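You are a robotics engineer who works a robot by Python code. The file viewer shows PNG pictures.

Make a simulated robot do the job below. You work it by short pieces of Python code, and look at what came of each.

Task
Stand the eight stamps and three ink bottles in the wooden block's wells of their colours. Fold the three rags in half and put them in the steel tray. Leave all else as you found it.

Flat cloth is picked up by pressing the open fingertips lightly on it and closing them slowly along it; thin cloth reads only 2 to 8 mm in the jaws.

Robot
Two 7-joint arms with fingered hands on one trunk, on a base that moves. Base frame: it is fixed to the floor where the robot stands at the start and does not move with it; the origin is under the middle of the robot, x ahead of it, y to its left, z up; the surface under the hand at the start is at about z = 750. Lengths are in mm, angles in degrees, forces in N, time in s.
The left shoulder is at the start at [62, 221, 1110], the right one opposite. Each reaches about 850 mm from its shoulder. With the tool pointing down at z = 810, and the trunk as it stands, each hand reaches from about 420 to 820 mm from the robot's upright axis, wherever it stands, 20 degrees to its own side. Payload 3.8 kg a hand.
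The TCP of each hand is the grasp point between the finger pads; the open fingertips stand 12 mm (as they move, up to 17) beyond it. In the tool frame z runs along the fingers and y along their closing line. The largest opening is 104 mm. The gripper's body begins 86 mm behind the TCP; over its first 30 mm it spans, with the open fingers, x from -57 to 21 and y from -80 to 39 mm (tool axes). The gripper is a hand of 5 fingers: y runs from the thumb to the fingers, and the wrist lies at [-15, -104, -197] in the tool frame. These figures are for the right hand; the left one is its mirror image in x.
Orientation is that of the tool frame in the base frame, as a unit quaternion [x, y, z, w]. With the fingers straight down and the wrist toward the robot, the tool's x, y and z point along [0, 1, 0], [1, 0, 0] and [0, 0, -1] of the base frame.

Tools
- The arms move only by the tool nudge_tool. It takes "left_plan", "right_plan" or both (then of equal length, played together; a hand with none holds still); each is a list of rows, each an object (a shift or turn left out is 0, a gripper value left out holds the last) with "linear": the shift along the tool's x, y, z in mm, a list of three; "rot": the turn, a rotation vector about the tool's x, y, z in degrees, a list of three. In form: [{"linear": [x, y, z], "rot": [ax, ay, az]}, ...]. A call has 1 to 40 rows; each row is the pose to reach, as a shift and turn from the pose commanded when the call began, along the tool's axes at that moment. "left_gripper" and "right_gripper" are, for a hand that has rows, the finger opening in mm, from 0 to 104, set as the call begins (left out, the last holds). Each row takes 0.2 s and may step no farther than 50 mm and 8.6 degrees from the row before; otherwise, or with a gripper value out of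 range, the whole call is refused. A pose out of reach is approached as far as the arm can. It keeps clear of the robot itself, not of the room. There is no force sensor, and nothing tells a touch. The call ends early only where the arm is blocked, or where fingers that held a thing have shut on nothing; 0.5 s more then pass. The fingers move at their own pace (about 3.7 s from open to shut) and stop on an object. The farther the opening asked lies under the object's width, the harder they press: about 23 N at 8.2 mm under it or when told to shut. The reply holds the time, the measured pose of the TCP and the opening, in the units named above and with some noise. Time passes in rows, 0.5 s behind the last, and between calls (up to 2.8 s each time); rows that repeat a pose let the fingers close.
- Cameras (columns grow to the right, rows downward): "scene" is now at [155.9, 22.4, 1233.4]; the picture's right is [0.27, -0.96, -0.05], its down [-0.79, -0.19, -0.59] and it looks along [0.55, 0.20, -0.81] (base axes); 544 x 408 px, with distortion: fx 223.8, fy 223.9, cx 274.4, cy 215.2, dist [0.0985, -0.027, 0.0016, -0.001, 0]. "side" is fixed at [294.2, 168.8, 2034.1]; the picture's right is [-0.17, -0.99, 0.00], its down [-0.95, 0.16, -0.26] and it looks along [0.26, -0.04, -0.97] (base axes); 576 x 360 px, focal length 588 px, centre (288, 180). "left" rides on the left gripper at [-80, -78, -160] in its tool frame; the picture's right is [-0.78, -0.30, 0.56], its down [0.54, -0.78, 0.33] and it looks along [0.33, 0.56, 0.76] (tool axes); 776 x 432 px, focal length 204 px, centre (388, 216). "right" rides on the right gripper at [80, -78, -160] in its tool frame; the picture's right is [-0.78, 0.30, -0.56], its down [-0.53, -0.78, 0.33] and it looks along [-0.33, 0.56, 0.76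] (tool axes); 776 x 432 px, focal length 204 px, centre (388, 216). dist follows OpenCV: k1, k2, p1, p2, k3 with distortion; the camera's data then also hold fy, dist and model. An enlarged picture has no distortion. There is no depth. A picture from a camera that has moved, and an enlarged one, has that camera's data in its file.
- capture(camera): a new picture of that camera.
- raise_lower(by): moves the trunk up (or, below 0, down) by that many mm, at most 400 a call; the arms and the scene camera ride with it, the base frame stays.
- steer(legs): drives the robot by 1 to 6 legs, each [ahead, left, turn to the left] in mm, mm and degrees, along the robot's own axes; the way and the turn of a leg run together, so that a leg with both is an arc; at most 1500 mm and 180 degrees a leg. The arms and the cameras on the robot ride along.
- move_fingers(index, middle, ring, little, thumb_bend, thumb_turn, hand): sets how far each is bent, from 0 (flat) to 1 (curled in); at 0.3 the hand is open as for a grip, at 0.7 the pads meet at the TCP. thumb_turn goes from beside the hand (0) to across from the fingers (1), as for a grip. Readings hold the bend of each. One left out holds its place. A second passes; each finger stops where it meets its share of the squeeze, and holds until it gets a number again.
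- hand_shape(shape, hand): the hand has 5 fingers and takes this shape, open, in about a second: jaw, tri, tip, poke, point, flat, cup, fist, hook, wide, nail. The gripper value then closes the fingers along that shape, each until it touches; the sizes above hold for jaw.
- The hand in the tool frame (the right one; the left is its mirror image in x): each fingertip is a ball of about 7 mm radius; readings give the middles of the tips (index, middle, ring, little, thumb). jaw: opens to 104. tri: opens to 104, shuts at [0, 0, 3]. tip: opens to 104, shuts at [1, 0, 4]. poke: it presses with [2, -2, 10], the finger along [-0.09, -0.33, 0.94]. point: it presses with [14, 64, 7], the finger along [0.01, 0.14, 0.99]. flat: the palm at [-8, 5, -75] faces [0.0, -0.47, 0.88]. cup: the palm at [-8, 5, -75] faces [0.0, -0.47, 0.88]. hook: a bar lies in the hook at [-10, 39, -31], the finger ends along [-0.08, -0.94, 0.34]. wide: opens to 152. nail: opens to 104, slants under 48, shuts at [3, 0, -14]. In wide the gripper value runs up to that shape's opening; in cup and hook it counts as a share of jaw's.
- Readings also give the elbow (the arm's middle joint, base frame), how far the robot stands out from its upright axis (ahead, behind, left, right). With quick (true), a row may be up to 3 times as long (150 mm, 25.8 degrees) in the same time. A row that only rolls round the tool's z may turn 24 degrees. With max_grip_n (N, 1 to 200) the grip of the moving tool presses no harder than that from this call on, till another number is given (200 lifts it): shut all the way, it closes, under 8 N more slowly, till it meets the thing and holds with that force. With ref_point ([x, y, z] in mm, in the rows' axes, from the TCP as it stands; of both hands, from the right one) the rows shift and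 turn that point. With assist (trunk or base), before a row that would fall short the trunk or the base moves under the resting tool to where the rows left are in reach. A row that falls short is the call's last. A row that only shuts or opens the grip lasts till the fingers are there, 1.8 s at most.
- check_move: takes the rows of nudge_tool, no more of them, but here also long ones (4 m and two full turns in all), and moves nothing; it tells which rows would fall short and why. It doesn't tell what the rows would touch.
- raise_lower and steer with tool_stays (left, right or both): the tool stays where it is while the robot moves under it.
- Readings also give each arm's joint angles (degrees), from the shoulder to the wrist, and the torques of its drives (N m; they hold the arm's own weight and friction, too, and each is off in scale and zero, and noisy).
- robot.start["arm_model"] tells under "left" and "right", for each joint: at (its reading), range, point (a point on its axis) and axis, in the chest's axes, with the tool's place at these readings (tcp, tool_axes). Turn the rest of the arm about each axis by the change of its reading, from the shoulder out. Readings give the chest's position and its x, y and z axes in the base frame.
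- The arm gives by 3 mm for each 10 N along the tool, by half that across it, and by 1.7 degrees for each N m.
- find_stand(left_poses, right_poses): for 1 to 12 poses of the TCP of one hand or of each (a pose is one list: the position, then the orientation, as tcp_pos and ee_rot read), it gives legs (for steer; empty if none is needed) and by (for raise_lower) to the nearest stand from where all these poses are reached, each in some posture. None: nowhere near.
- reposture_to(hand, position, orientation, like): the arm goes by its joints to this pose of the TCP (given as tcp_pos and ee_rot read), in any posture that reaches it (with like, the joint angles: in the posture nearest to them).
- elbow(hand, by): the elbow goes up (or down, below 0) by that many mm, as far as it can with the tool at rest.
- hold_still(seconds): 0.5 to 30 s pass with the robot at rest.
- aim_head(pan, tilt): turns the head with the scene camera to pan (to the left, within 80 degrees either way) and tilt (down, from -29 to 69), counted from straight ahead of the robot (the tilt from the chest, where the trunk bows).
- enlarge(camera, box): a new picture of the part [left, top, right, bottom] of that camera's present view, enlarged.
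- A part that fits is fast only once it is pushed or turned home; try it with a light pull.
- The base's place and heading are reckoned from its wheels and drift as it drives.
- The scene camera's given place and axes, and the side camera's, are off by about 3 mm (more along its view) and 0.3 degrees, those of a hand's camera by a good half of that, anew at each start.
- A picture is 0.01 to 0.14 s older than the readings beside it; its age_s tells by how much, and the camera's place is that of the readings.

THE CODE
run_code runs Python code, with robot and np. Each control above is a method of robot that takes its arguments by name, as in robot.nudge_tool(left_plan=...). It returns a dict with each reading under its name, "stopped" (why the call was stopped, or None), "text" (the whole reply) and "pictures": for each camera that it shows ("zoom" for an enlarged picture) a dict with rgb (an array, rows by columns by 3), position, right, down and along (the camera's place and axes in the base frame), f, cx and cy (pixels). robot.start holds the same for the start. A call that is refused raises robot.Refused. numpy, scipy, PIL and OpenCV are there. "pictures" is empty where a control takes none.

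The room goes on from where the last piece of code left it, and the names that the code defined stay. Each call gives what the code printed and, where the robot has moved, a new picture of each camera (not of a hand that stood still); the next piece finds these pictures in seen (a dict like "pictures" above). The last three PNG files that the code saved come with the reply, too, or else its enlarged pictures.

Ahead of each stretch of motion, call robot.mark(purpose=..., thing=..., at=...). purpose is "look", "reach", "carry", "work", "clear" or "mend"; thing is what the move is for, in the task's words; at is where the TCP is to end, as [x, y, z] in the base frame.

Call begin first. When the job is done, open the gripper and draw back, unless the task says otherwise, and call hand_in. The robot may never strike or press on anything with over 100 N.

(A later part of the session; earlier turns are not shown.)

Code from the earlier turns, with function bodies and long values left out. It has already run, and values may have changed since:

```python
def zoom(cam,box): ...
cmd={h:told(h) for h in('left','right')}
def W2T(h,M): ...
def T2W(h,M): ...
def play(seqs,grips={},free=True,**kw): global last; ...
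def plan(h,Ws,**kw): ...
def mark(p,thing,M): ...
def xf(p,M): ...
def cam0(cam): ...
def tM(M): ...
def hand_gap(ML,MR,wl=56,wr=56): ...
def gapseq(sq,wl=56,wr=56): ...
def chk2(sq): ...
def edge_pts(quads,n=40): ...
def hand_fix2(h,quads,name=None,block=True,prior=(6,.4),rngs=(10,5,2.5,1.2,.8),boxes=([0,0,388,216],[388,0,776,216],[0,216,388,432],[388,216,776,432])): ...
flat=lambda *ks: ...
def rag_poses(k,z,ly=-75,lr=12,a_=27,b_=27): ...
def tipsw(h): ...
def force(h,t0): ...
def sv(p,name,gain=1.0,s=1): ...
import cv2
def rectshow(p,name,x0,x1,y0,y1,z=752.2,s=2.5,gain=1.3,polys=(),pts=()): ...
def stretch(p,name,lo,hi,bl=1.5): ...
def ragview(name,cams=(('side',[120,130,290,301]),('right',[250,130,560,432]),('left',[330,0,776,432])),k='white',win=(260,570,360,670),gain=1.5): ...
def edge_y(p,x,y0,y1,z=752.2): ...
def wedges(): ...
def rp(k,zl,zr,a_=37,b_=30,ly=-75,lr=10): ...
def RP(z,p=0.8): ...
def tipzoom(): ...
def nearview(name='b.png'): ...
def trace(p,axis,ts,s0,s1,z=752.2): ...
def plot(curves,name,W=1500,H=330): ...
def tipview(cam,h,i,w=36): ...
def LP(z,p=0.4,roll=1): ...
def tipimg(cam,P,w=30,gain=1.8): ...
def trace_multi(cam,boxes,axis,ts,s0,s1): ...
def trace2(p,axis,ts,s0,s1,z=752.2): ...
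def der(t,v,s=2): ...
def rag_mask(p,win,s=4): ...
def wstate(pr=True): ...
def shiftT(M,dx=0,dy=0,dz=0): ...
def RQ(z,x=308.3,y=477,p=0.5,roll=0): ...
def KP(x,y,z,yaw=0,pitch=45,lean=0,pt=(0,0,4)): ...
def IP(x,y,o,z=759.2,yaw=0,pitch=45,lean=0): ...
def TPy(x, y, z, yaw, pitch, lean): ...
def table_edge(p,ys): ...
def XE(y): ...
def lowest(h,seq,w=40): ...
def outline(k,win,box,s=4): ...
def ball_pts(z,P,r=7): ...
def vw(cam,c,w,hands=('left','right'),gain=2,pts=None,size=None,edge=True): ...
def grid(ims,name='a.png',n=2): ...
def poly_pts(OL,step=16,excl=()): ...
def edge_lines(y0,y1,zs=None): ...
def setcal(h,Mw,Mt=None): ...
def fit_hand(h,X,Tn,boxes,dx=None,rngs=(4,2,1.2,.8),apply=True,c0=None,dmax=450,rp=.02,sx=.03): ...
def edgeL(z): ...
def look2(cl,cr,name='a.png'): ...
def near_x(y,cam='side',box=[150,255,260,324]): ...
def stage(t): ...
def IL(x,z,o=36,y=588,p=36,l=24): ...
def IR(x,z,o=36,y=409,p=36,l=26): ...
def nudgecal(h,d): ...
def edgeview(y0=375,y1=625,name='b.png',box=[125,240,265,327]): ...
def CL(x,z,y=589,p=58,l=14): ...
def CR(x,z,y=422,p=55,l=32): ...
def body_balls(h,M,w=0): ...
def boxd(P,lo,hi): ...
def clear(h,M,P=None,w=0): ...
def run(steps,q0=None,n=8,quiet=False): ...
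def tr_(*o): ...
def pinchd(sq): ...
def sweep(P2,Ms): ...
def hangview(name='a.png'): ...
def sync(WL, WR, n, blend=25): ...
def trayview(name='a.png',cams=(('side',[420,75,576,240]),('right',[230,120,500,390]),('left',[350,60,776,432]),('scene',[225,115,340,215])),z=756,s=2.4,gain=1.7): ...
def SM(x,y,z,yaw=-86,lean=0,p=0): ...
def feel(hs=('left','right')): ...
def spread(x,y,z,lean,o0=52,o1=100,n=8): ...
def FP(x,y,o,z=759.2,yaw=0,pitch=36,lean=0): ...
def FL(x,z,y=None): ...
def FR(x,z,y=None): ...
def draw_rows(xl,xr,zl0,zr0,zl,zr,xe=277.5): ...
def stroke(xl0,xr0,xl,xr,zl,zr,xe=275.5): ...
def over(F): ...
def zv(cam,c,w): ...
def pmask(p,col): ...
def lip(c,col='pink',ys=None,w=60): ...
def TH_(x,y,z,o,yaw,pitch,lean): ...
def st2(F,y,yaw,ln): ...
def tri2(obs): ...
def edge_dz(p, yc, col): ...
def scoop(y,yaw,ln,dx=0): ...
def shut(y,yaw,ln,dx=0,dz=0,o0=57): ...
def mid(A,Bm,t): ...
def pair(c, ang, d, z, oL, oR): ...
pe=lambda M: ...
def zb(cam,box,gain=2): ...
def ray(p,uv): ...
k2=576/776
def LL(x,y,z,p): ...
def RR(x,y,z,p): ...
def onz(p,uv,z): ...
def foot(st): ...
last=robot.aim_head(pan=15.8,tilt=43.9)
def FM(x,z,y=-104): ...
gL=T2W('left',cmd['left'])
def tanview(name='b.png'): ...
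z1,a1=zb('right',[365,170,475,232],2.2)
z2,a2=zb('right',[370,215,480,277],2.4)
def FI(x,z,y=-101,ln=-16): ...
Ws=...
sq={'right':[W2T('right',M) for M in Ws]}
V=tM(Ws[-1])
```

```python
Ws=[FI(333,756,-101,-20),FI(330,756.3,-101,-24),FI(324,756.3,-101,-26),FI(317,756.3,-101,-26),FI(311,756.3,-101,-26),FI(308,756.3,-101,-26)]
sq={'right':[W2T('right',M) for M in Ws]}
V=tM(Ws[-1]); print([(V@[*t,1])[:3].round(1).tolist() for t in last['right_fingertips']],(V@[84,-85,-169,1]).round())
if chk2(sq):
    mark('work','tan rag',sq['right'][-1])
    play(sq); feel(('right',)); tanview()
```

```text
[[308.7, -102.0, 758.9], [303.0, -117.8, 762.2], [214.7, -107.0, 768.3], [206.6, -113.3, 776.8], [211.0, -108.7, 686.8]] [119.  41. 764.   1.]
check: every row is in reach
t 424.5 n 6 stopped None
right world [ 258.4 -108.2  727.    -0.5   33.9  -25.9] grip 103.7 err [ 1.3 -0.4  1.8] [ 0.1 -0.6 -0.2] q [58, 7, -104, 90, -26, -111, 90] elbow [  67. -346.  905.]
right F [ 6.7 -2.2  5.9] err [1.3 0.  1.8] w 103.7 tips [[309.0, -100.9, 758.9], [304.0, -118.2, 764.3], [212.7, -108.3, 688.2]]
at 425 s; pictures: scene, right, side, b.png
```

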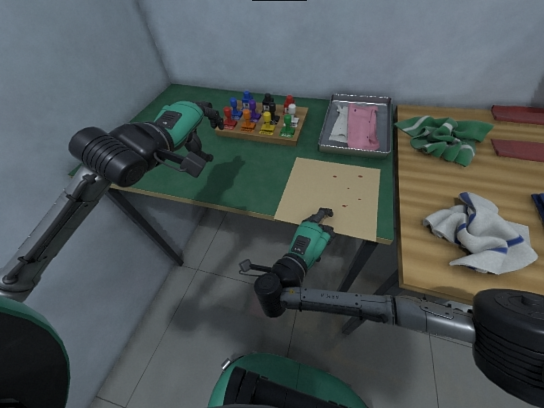

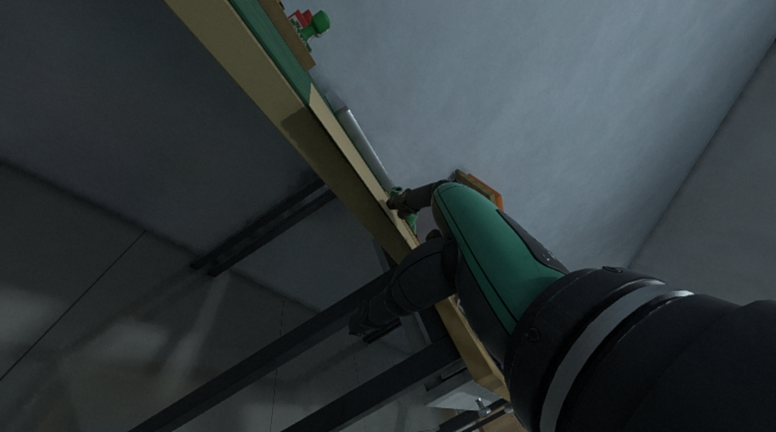

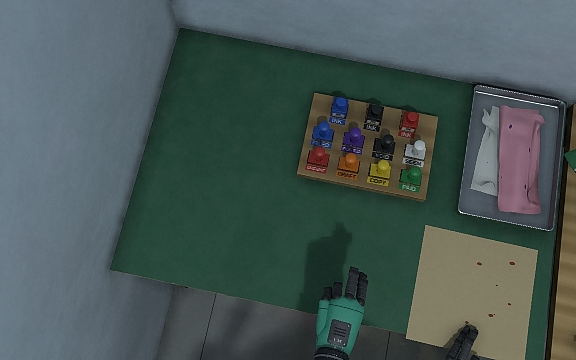

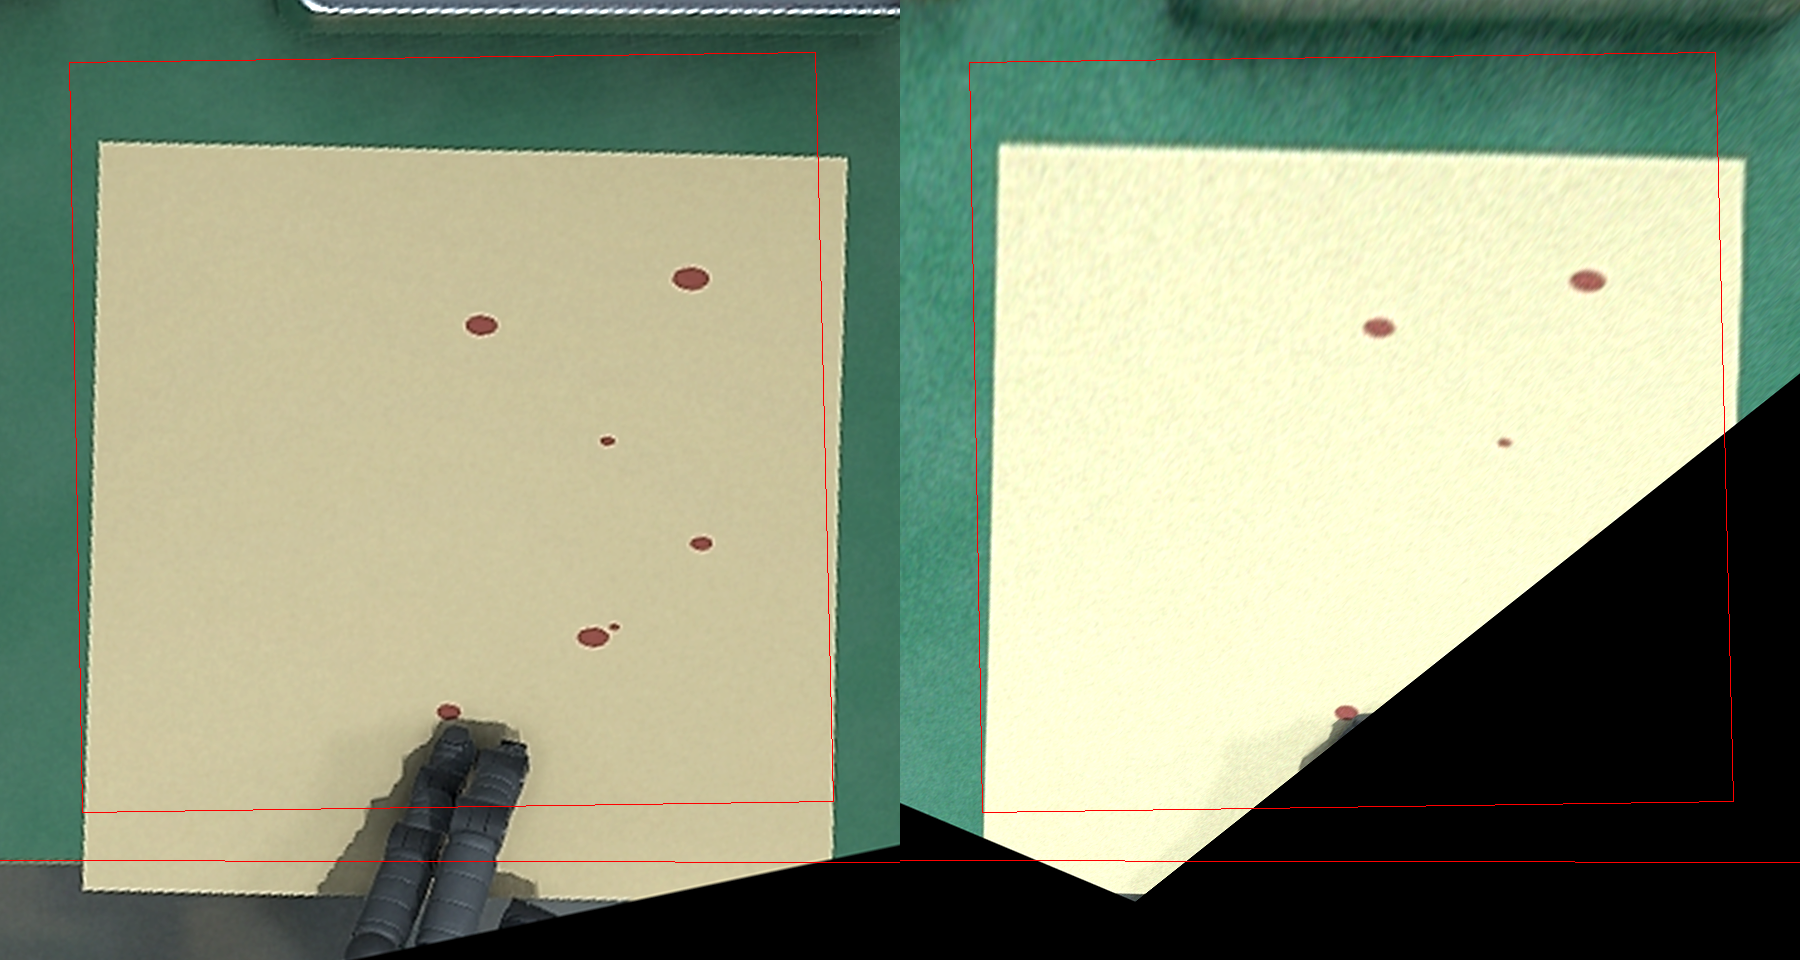

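```python
zA,a1=zb('scene',[360,200,460,300],1.7); zB,a2=zb('scene',[355,90,435,150],1.7); zC,a3=zb('side',[516,90,576,300],1.7); zD,a4=zb('left',[600,60,776,158],2.2)
zC=xf(zoom('side',[506,200,576,244]),cam0('side')); a3=np.zeros((486,776,3),np.uint8); t=cv2.resize(np.clip(zC['rgb']*1.7,0,255).astype(np.uint8),(776,486)); a3[:]=t
zA=xf(zoom('scene',[345,222,465,297]),cam0('scene')); t=cv2.resize(np.clip(zA['rgb']*1.7,0,255).astype(np.uint8),(776,486)); a1=t
grid([a1,a2,a3,a4],'a.png'); print(zA['rgb'].shape,zC['rgb'].shape)
```

```text
(410, 544, 3) (360, 576, 3)
at 425 s; pictures: a.png
```

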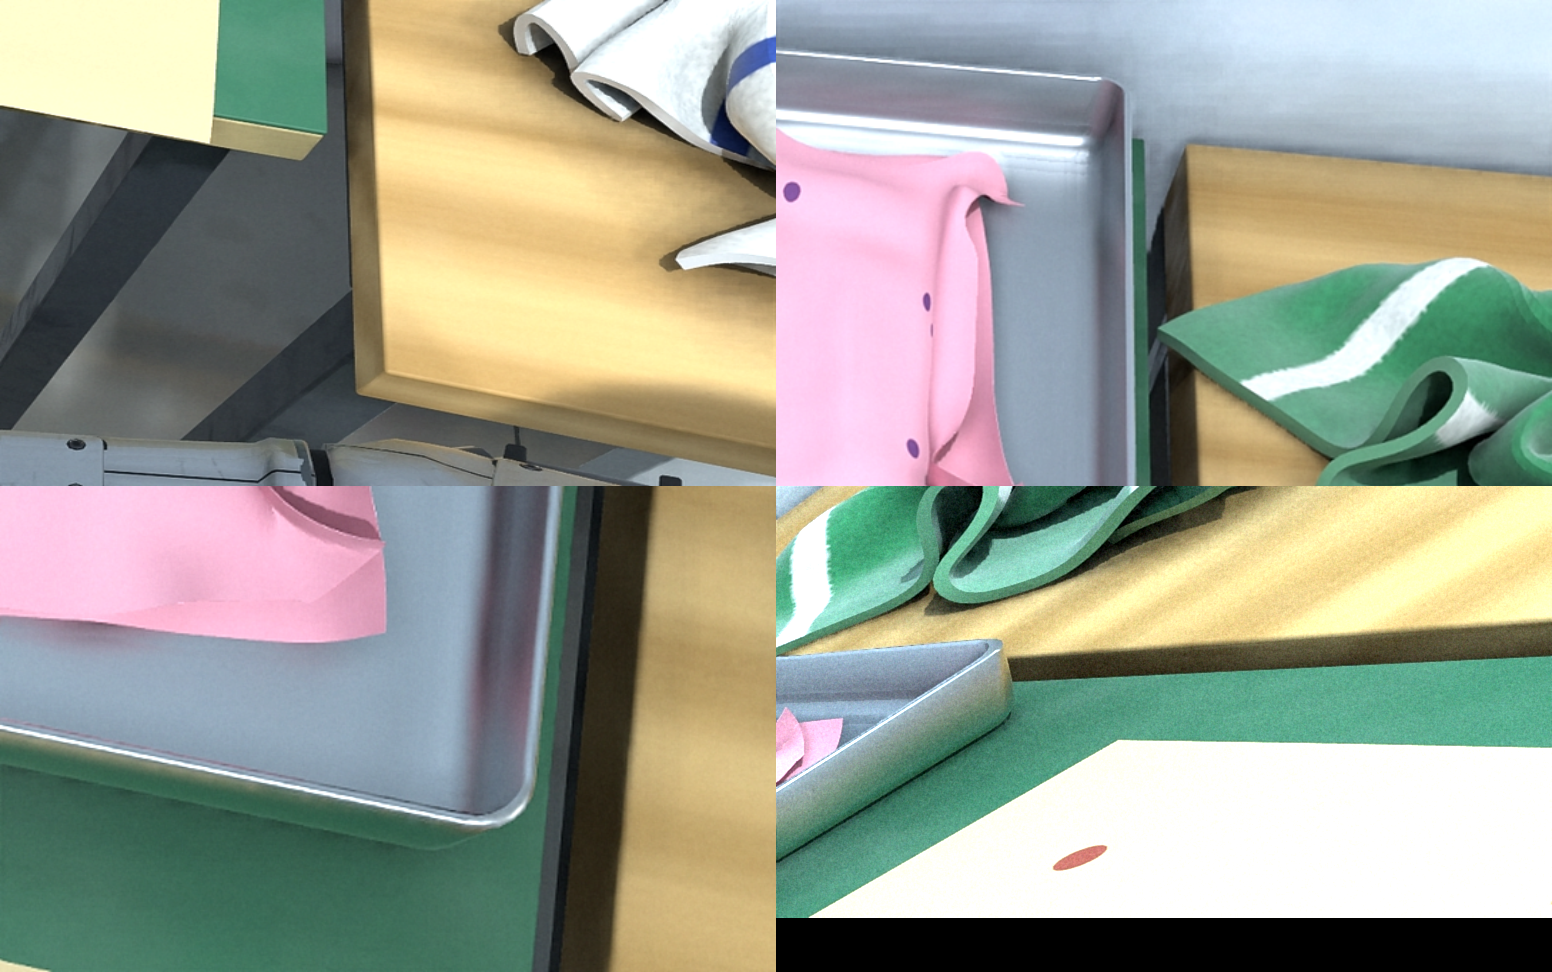

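```python
for z in (745,752,760,770,780):
    print(z,'scene',onz(zA,(385*544/776,372*410/486),z)[:2],onz(zA,(367*544/776,5),z)[:2],'side',onz(zC,(632*k2,(730-486)*k2),z)[:2],'left',onz(zD,(1100-776,652-486),z)[:2],onz(zD,(1540-776,621-486),z)[:2])
print('tan corner',onz(zA,(211*544/776,143*410/486),753),'table corner',onz(zA,(326*544/776,134*410/486),752.2))
```

```text
745 scene [ 171.4 -281.8] [ 344.5 -282.6] side [ 583.9 -283.3] left [ 567.  -287.4] [ 467.6 -287.4]
752 scene [ 168. -279.] [ 338.6 -279.8] side [ 581.9 -280.3] left [ 556.5 -277.5] [ 459.6 -277.5]
760 scene [ 164.2 -275.8] [ 331.9 -276.6] side [ 579.6 -276.9] left [ 544.4 -266.3] [ 450.5 -266.3]
770 scene [ 159.4 -271.8] [ 323.5 -272.6] side [ 576.7 -272.6] left [ 529.4 -252.2] [ 439.1 -252.2]
780 scene [ 154.6 -267.8] [ 315.1 -268.6] side [ 573.8 -268.4] left [ 514.3 -238.2] [ 427.8 -238.2]
tan corner [ 253.2 -226.5  753. ] table corner [ 267.6 -264.1  752.2]
at 425 s; pictures: none, as the robot has not moved
```

```python
Ws=[FI(305,756.3,-102,-26),FI(301.3,756.3,-103.5,-26),FI(301,759.5,-103.7,-26),FI(302,768,-105,-25)]
sq={'right':[W2T('right',M) for M in Ws]}
mark('work','tan rag',sq['right'][-1])
play(sq); tanview()
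grid([vw('right',[262,20,750],50,gain=2,hands=()),vw('left',[262,15,750],60,gain=1.7,hands=()),vw('scene',[262,-215,750],25,gain=1.5,hands=()),vw('scene',[262,10,750],25,gain=1.5,hands=())],'a.png')
```

```text
t 425.9 n 4 stopped None
right world [ 250.7 -112.6  736.9   -0.1   34.   -25. ] grip 103.0 err [-0.4 -0.1  0.1] [ 0.  -0.1 -0.1] q [54, 10, -98, 94, -32, -110, 85] elbow [  51. -361.  889.]
at 426 s; pictures: scene, right, side, b.png, a.png
```

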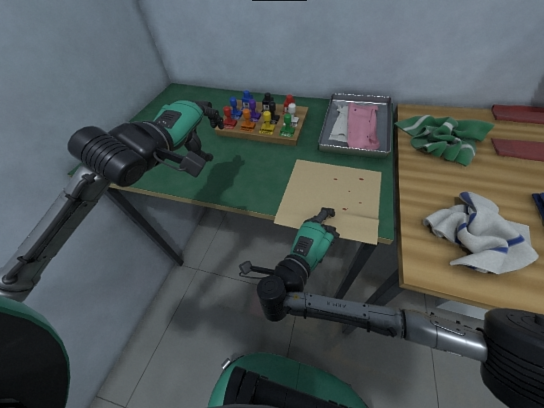

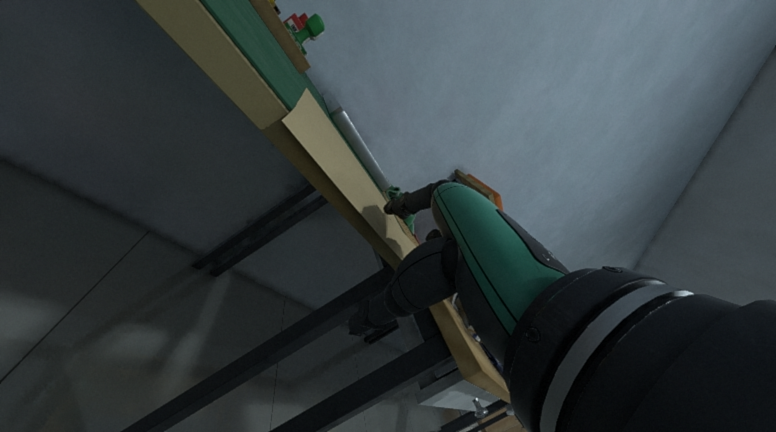

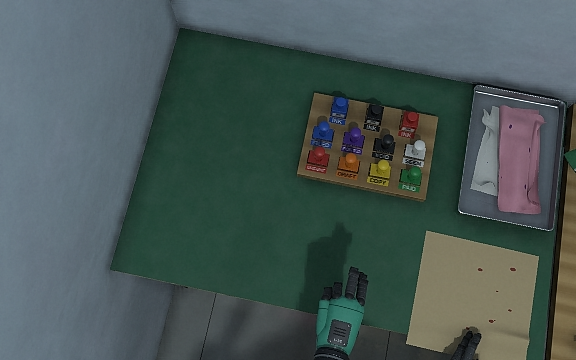

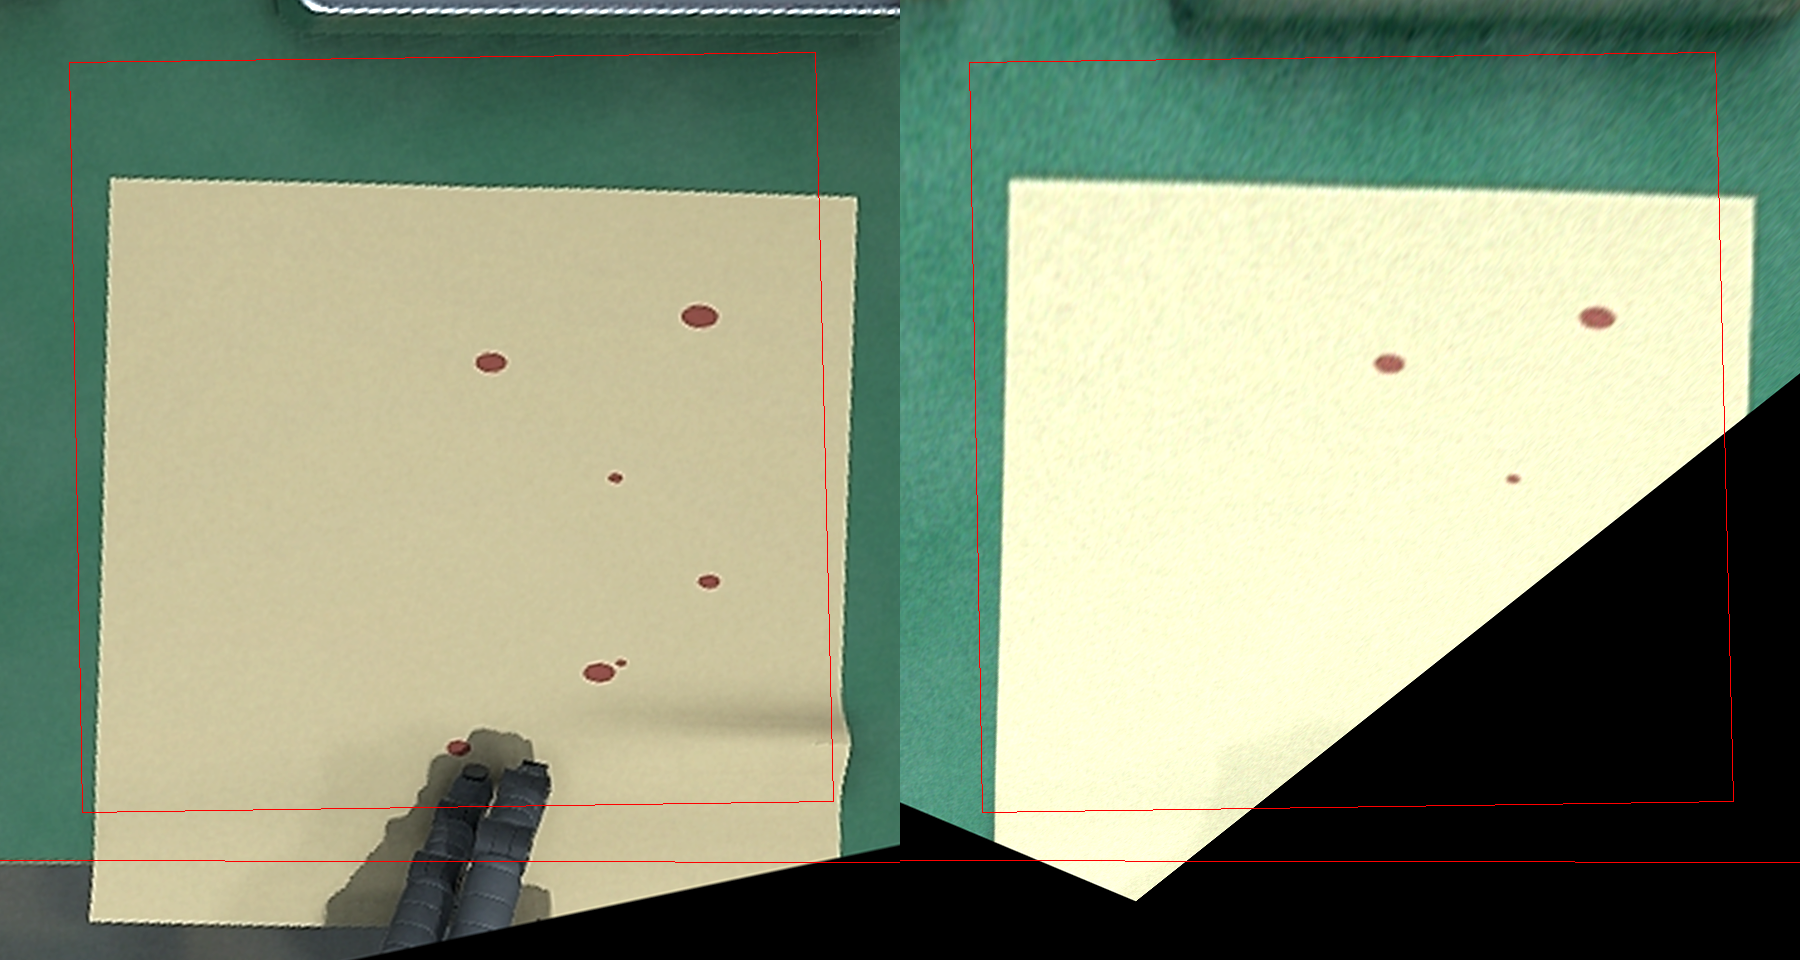

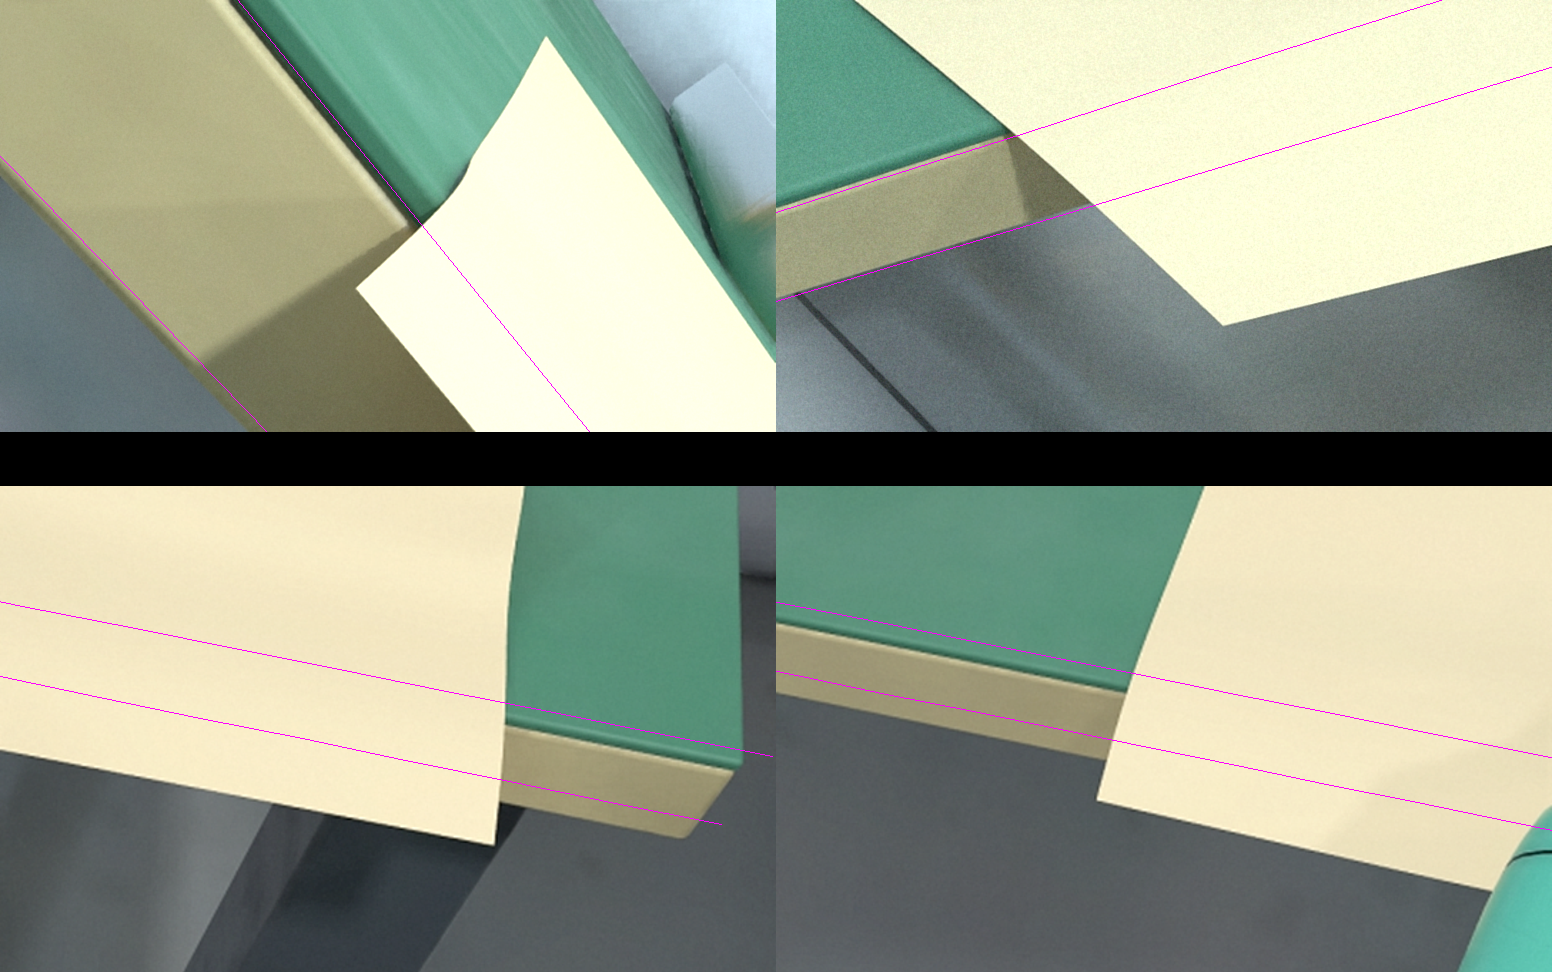

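```python
yL,yR=4.5,-213.5
oL,oR=(-3,49,-4),(1,49,2)
PL=TH_(257,yL,731,36,*oL); PR=TH_(257,yR,731,36,*oR)
WL=[shiftT(TH_(245,yL+85,790,36,-3,44,-3)),shiftT(PL,-10,48,1),shiftT(PL,-3,20,0),PL]
WR=[KP(256,-140,748,0,40,-16,(0,0,0)),shiftT(PR,-3,14,0),PR]
sq={'left':plan('left',WL,blend=25,n=14),'right':plan('right',WR,blend=25,n=12)}; sq['right']+=[sq['right'][-1]]*0
sq['right']=plan('right',WR,blend=25,n=14)
wl=[max(36,57-5.6*i) for i in range(14)]; wr=[max(36,104-5.6*i) for i in range(14)]
print([hand_gap(T2W('left',a),T2W('right',b),u,v) for a,b,u,v in zip(sq['left'],sq['right'],wl,wr)])
for h,w in (('left',wl),('right',wr)):
    print(h,[lowest(h,[M],u)[0] for M,u in zip(sq[h],w)])
    print('  thumb',[(tM(T2W(h,M))@[0,-u/2-7,2.5,1])[:3].round().astype(int).tolist() for M,u in zip(sq[h],w)])
chk2(sq)
q=run([('pre',(-209,-116,.2,0),PL,PR)])
```

```text
[180, 168, 149, 124, 102, 83, 68, 55, 45, 41, 37, 33, 30, 28]
left [137, 128, 112, 95, 79, 62, 47, 34, 23, 20, 9, 8, 8, 8]
  thumb [[288, 163, 900], [286, 156, 890], [280, 145, 874], [274, 133, 858], [268, 121, 841], [260, 110, 822], [252, 98, 804], [247, 86, 785], [246, 74, 765], [247, 61, 746], [249, 44, 732], [254, 23, 731], [256, 9, 731], [257, 5, 731]]
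right [9, 10, 12, 13, 14, 14, 14, 14, 13, 12, 11, 10, 8, 8]
  thumb [[206, -115, 699], [210, -120, 703], [214, -128, 707], [218, -136, 711], [222, -144, 714], [226, -152, 717], [231, -160, 719], [235, -168, 720], [239, -175, 722], [243, -183, 724], [248, -191, 726], [252, -202, 729], [256, -211, 731], [257, -214, 731]]
check: every row is in reach
pre (-209, -116, 0.2, 0) gap 28
    l q [-20, -3, -9, 118, -32, -2, 28] err 0 mg 8 elb [-266, 87, 844] wr [57, 44, 801] body [-57, 203] d 374 ('rimL', 266)
    r q [59, 46, -107, 116, -50, -83, 115] err 0 mg 7 elb [19, -528, 956] wr [55, -239, 802] body [227, -413] d 379 ('rimN', 262)
at 426 s; pictures: scene, side
```

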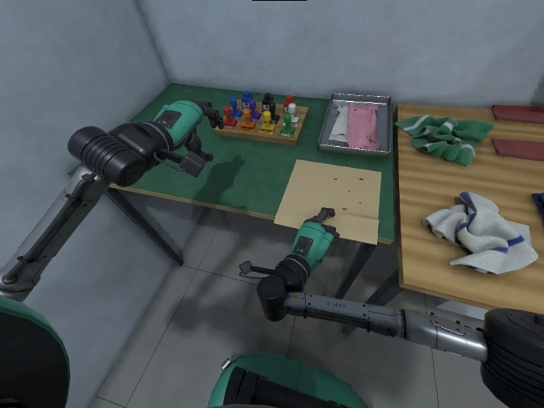

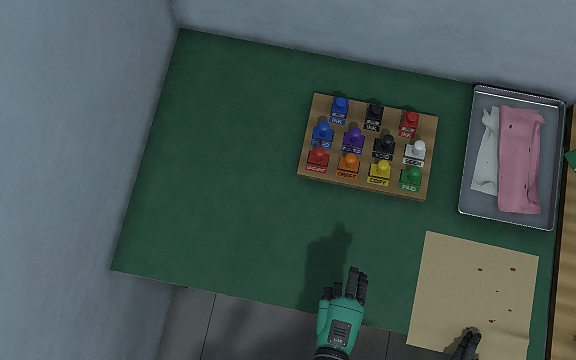

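```python
nudgecal('left',[-1,2,5.5])
sq={'left':plan('left',WL,blend=25,n=14),'right':plan('right',WR,blend=25,n=14)}
mark('reach','tan rag',sq['left'][-1])
play(sq,{'left':36,'right':36})
tq1={h:np.array(last[h+'_joint torques']) for h in cmd}; feel()
grid([vw('left',[265,5,750],55,gain=1.8),vw('right',[265,-213,750],55,gain=1.6),vw('right',[265,5,750],90,gain=1.6),vw('left',[265,-213,750],95,gain=1.8)],'a.png')
edgeview(-245,45,'b.png',box=[390,290,560,360])
```

```text
t 429.5 n 14 stopped None
left world [272.4   4.  751.3  -3.2  48.2  -6.4] grip 34.7 err [ 0.9 -0.2 -0.2] [ 0.   0.2 -0.2] q [-18, -2, -9, 116, -21, -2, 18] elbow [-264.   85.  838.]
right world [ 271.1 -213.3  751.7    1.2   48.9    2.7] grip 34.7 err [-0.4  0.1  0.2] [-0.1  0.   0.1] q [54, 46, -102, 115, -51, -80, 113] elbow [   8. -529.  941.]
left F [0. 0. 0.] err [ 0.9  0.1 -0.2] w 34.7 tips [[289.8, -6.0, 767.6], [292.4, 10.0, 766.9], [258.9, 4.5, 730.2]]
right F [0. 0. 0.] err [-0.4 -0.   0.2] w 34.7 tips [[289.9, -204.8, 768.4], [290.5, -221.8, 768.0], [256.6, -213.4, 730.5]]
at 430 s; pictures: scene, right, left, side, a.png, b.png
```

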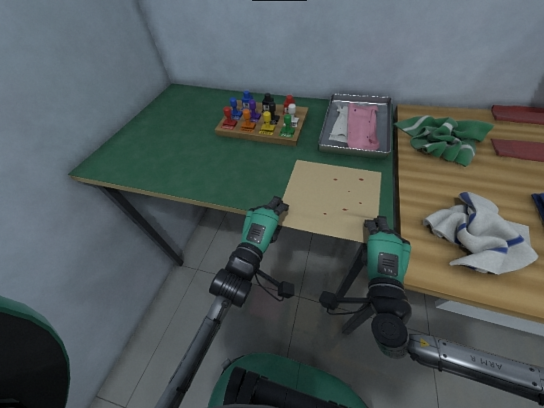

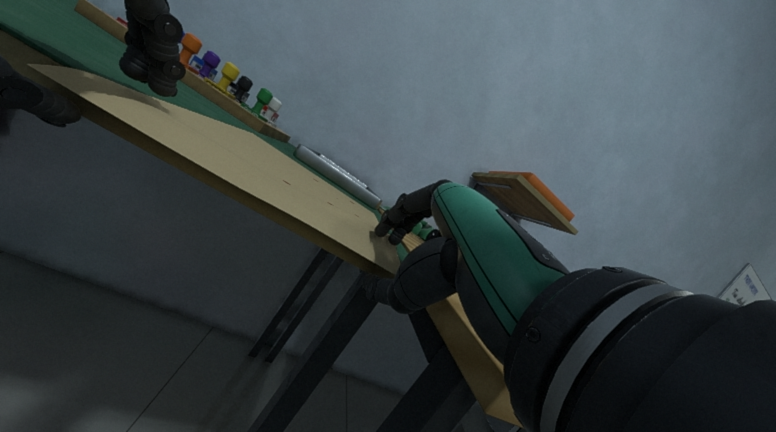

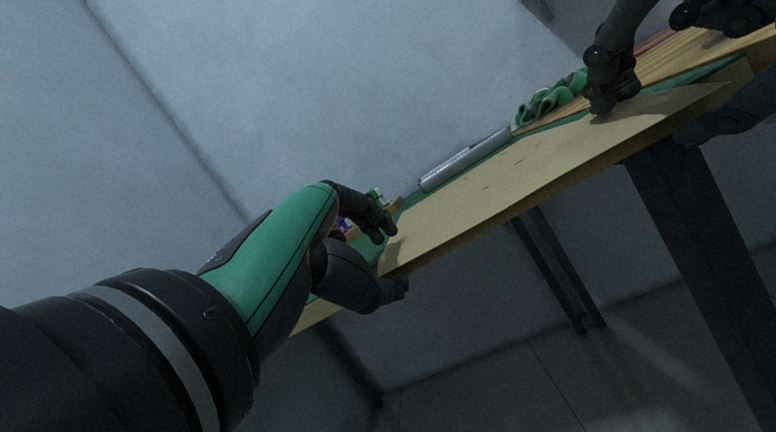

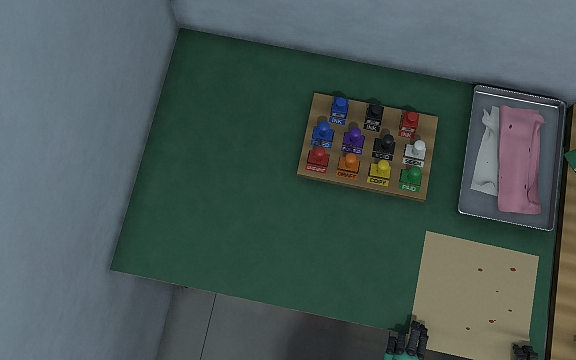

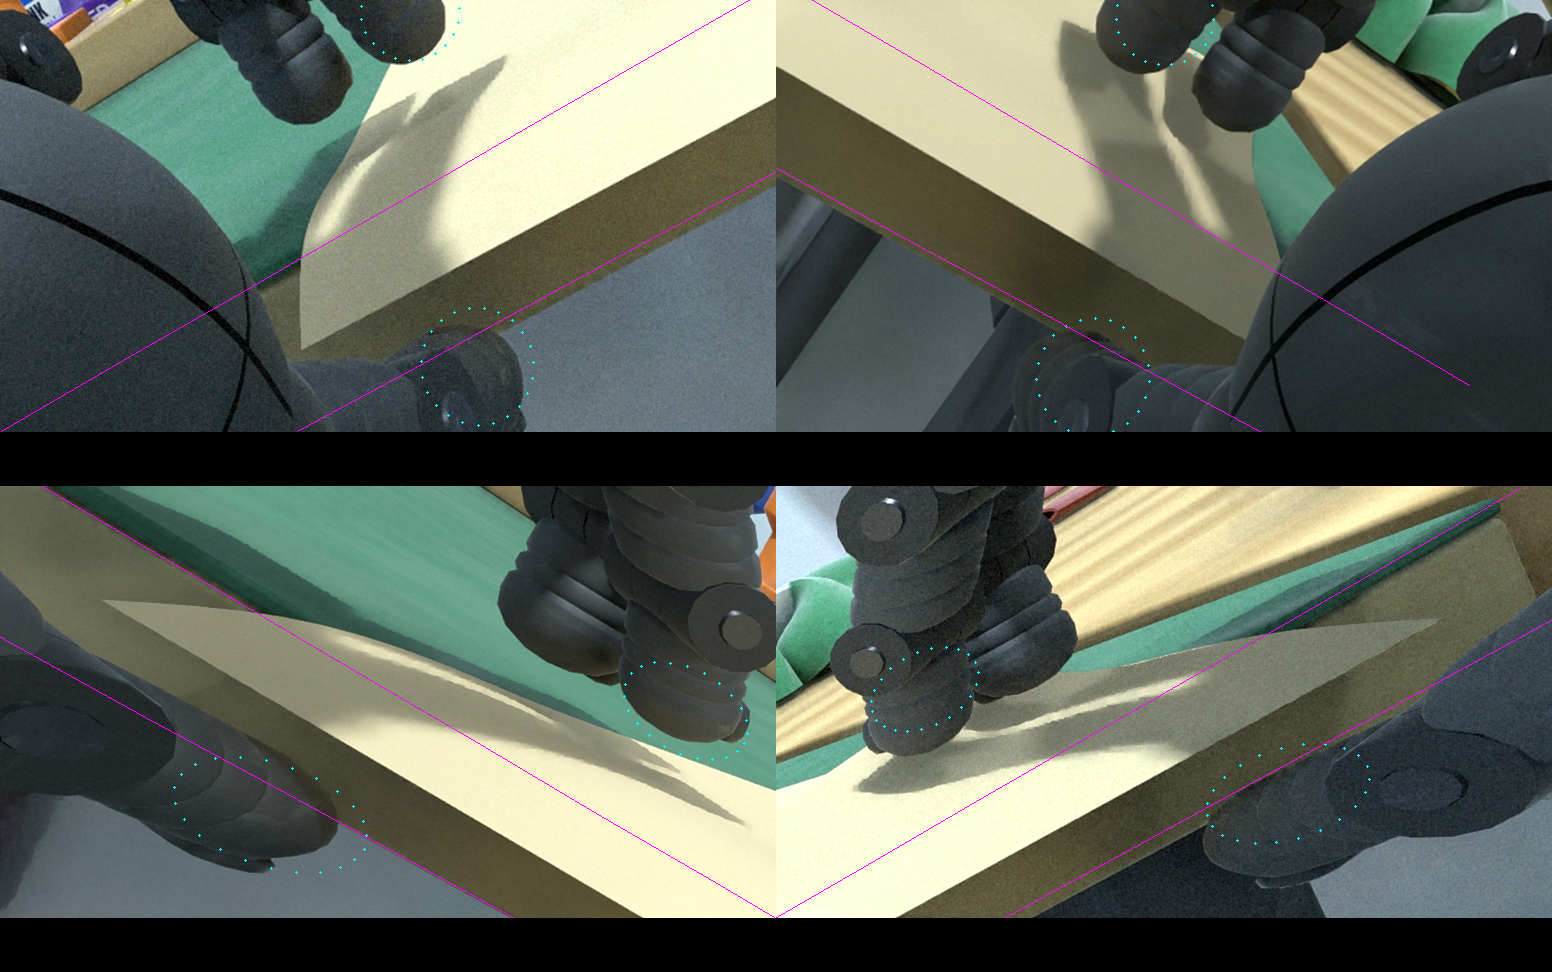

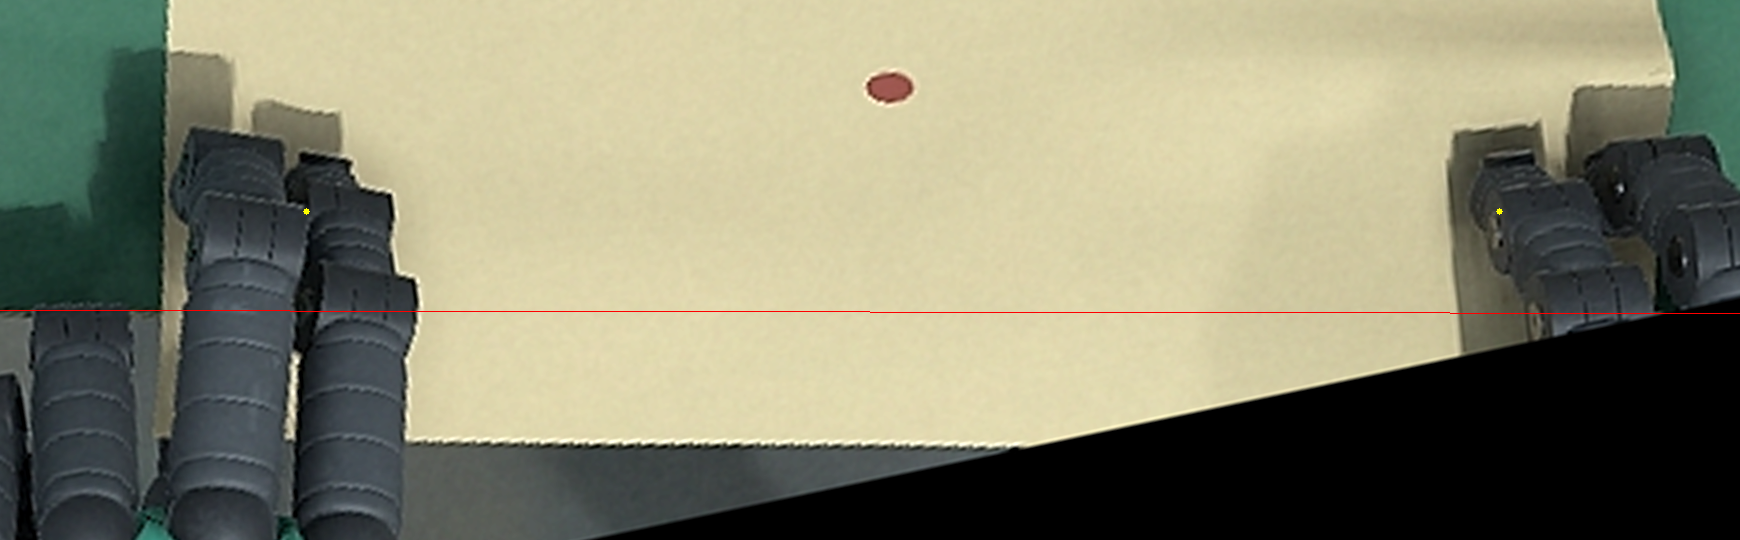

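```python
def shut2(y,o3,dy,dz=0):
    zs=(735,740,744.5,747.5,749,749.3); a=[TH_(min(257.5+.6*k,259.8),y,z+dz,max(36-5.6*(k+1),1),*o3) for k,z in enumerate(zs)]
    return a+[KP(264.3,y,755+dz,*o3),KP(264.3,y+dy*.4,755.5+dz,*o3),KP(264.6,y+dy,758+dz,*o3)]
sq={'left':[W2T('left',M) for M in shut2(yL-.5,oL,-4,0)],'right':[W2T('right',M) for M in shut2(yR-1,oR,4,1)]}
print(gapseq(sq,0,0),pinchd(sq))
mark('reach','tan rag',sq['left'][-1])
play(sq,{'left':0,'right':0},max_grip_n=15); feel()
grid([vw('left',[265,2,757],45,gain=1.8),vw('right',[265,-210,757],45,gain=1.6),vw('right',[265,2,757],80,gain=1.6),vw('left',[265,-210,757],85,gain=1.8)],'a.png')
edgeview(-245,45,'b.png',box=[390,290,560,360])
```

```text
22 [217, 217, 218, 218, 218, 218, 219, 215, 211]
t 432.6 n 9 stopped None
left world [262.4   1.4 760.5  -3.2  48.4  -6.5] grip 0.0 err [ 1.1  0.6 -0.1] [-0.1  0.1 -0.3] q [-20, -1, -10, 120, -29, -3, 25] elbow [-275.   87.  842.]
right world [ 261.8 -210.7  761.4    0.6   49.     2.9] grip 0.0 err [ 0.2 -0.1 -0.3] [ 0.2 -0.2 -0. ] q [54, 47, -101, 118, -52, -82, 111] elbow [   5. -533.  941.]
left F [ 2.7 -2.8 -0.1] err [ 0.8  1.  -0.1] w 0.0 tips [[265.0, -8.8, 759.3], [267.8, 13.4, 759.4], [262.4, 1.7, 755.5]]
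right F [ 1.2  1.2 -0.2] err [ 0.2  0.  -0.3] w 0.0 tips [[265.8, -201.8, 759.4], [268.2, -219.6, 760.8], [260.0, -211.7, 754.1]]
at 433 s; pictures: scene, right, left, side, a.png, b.png
```

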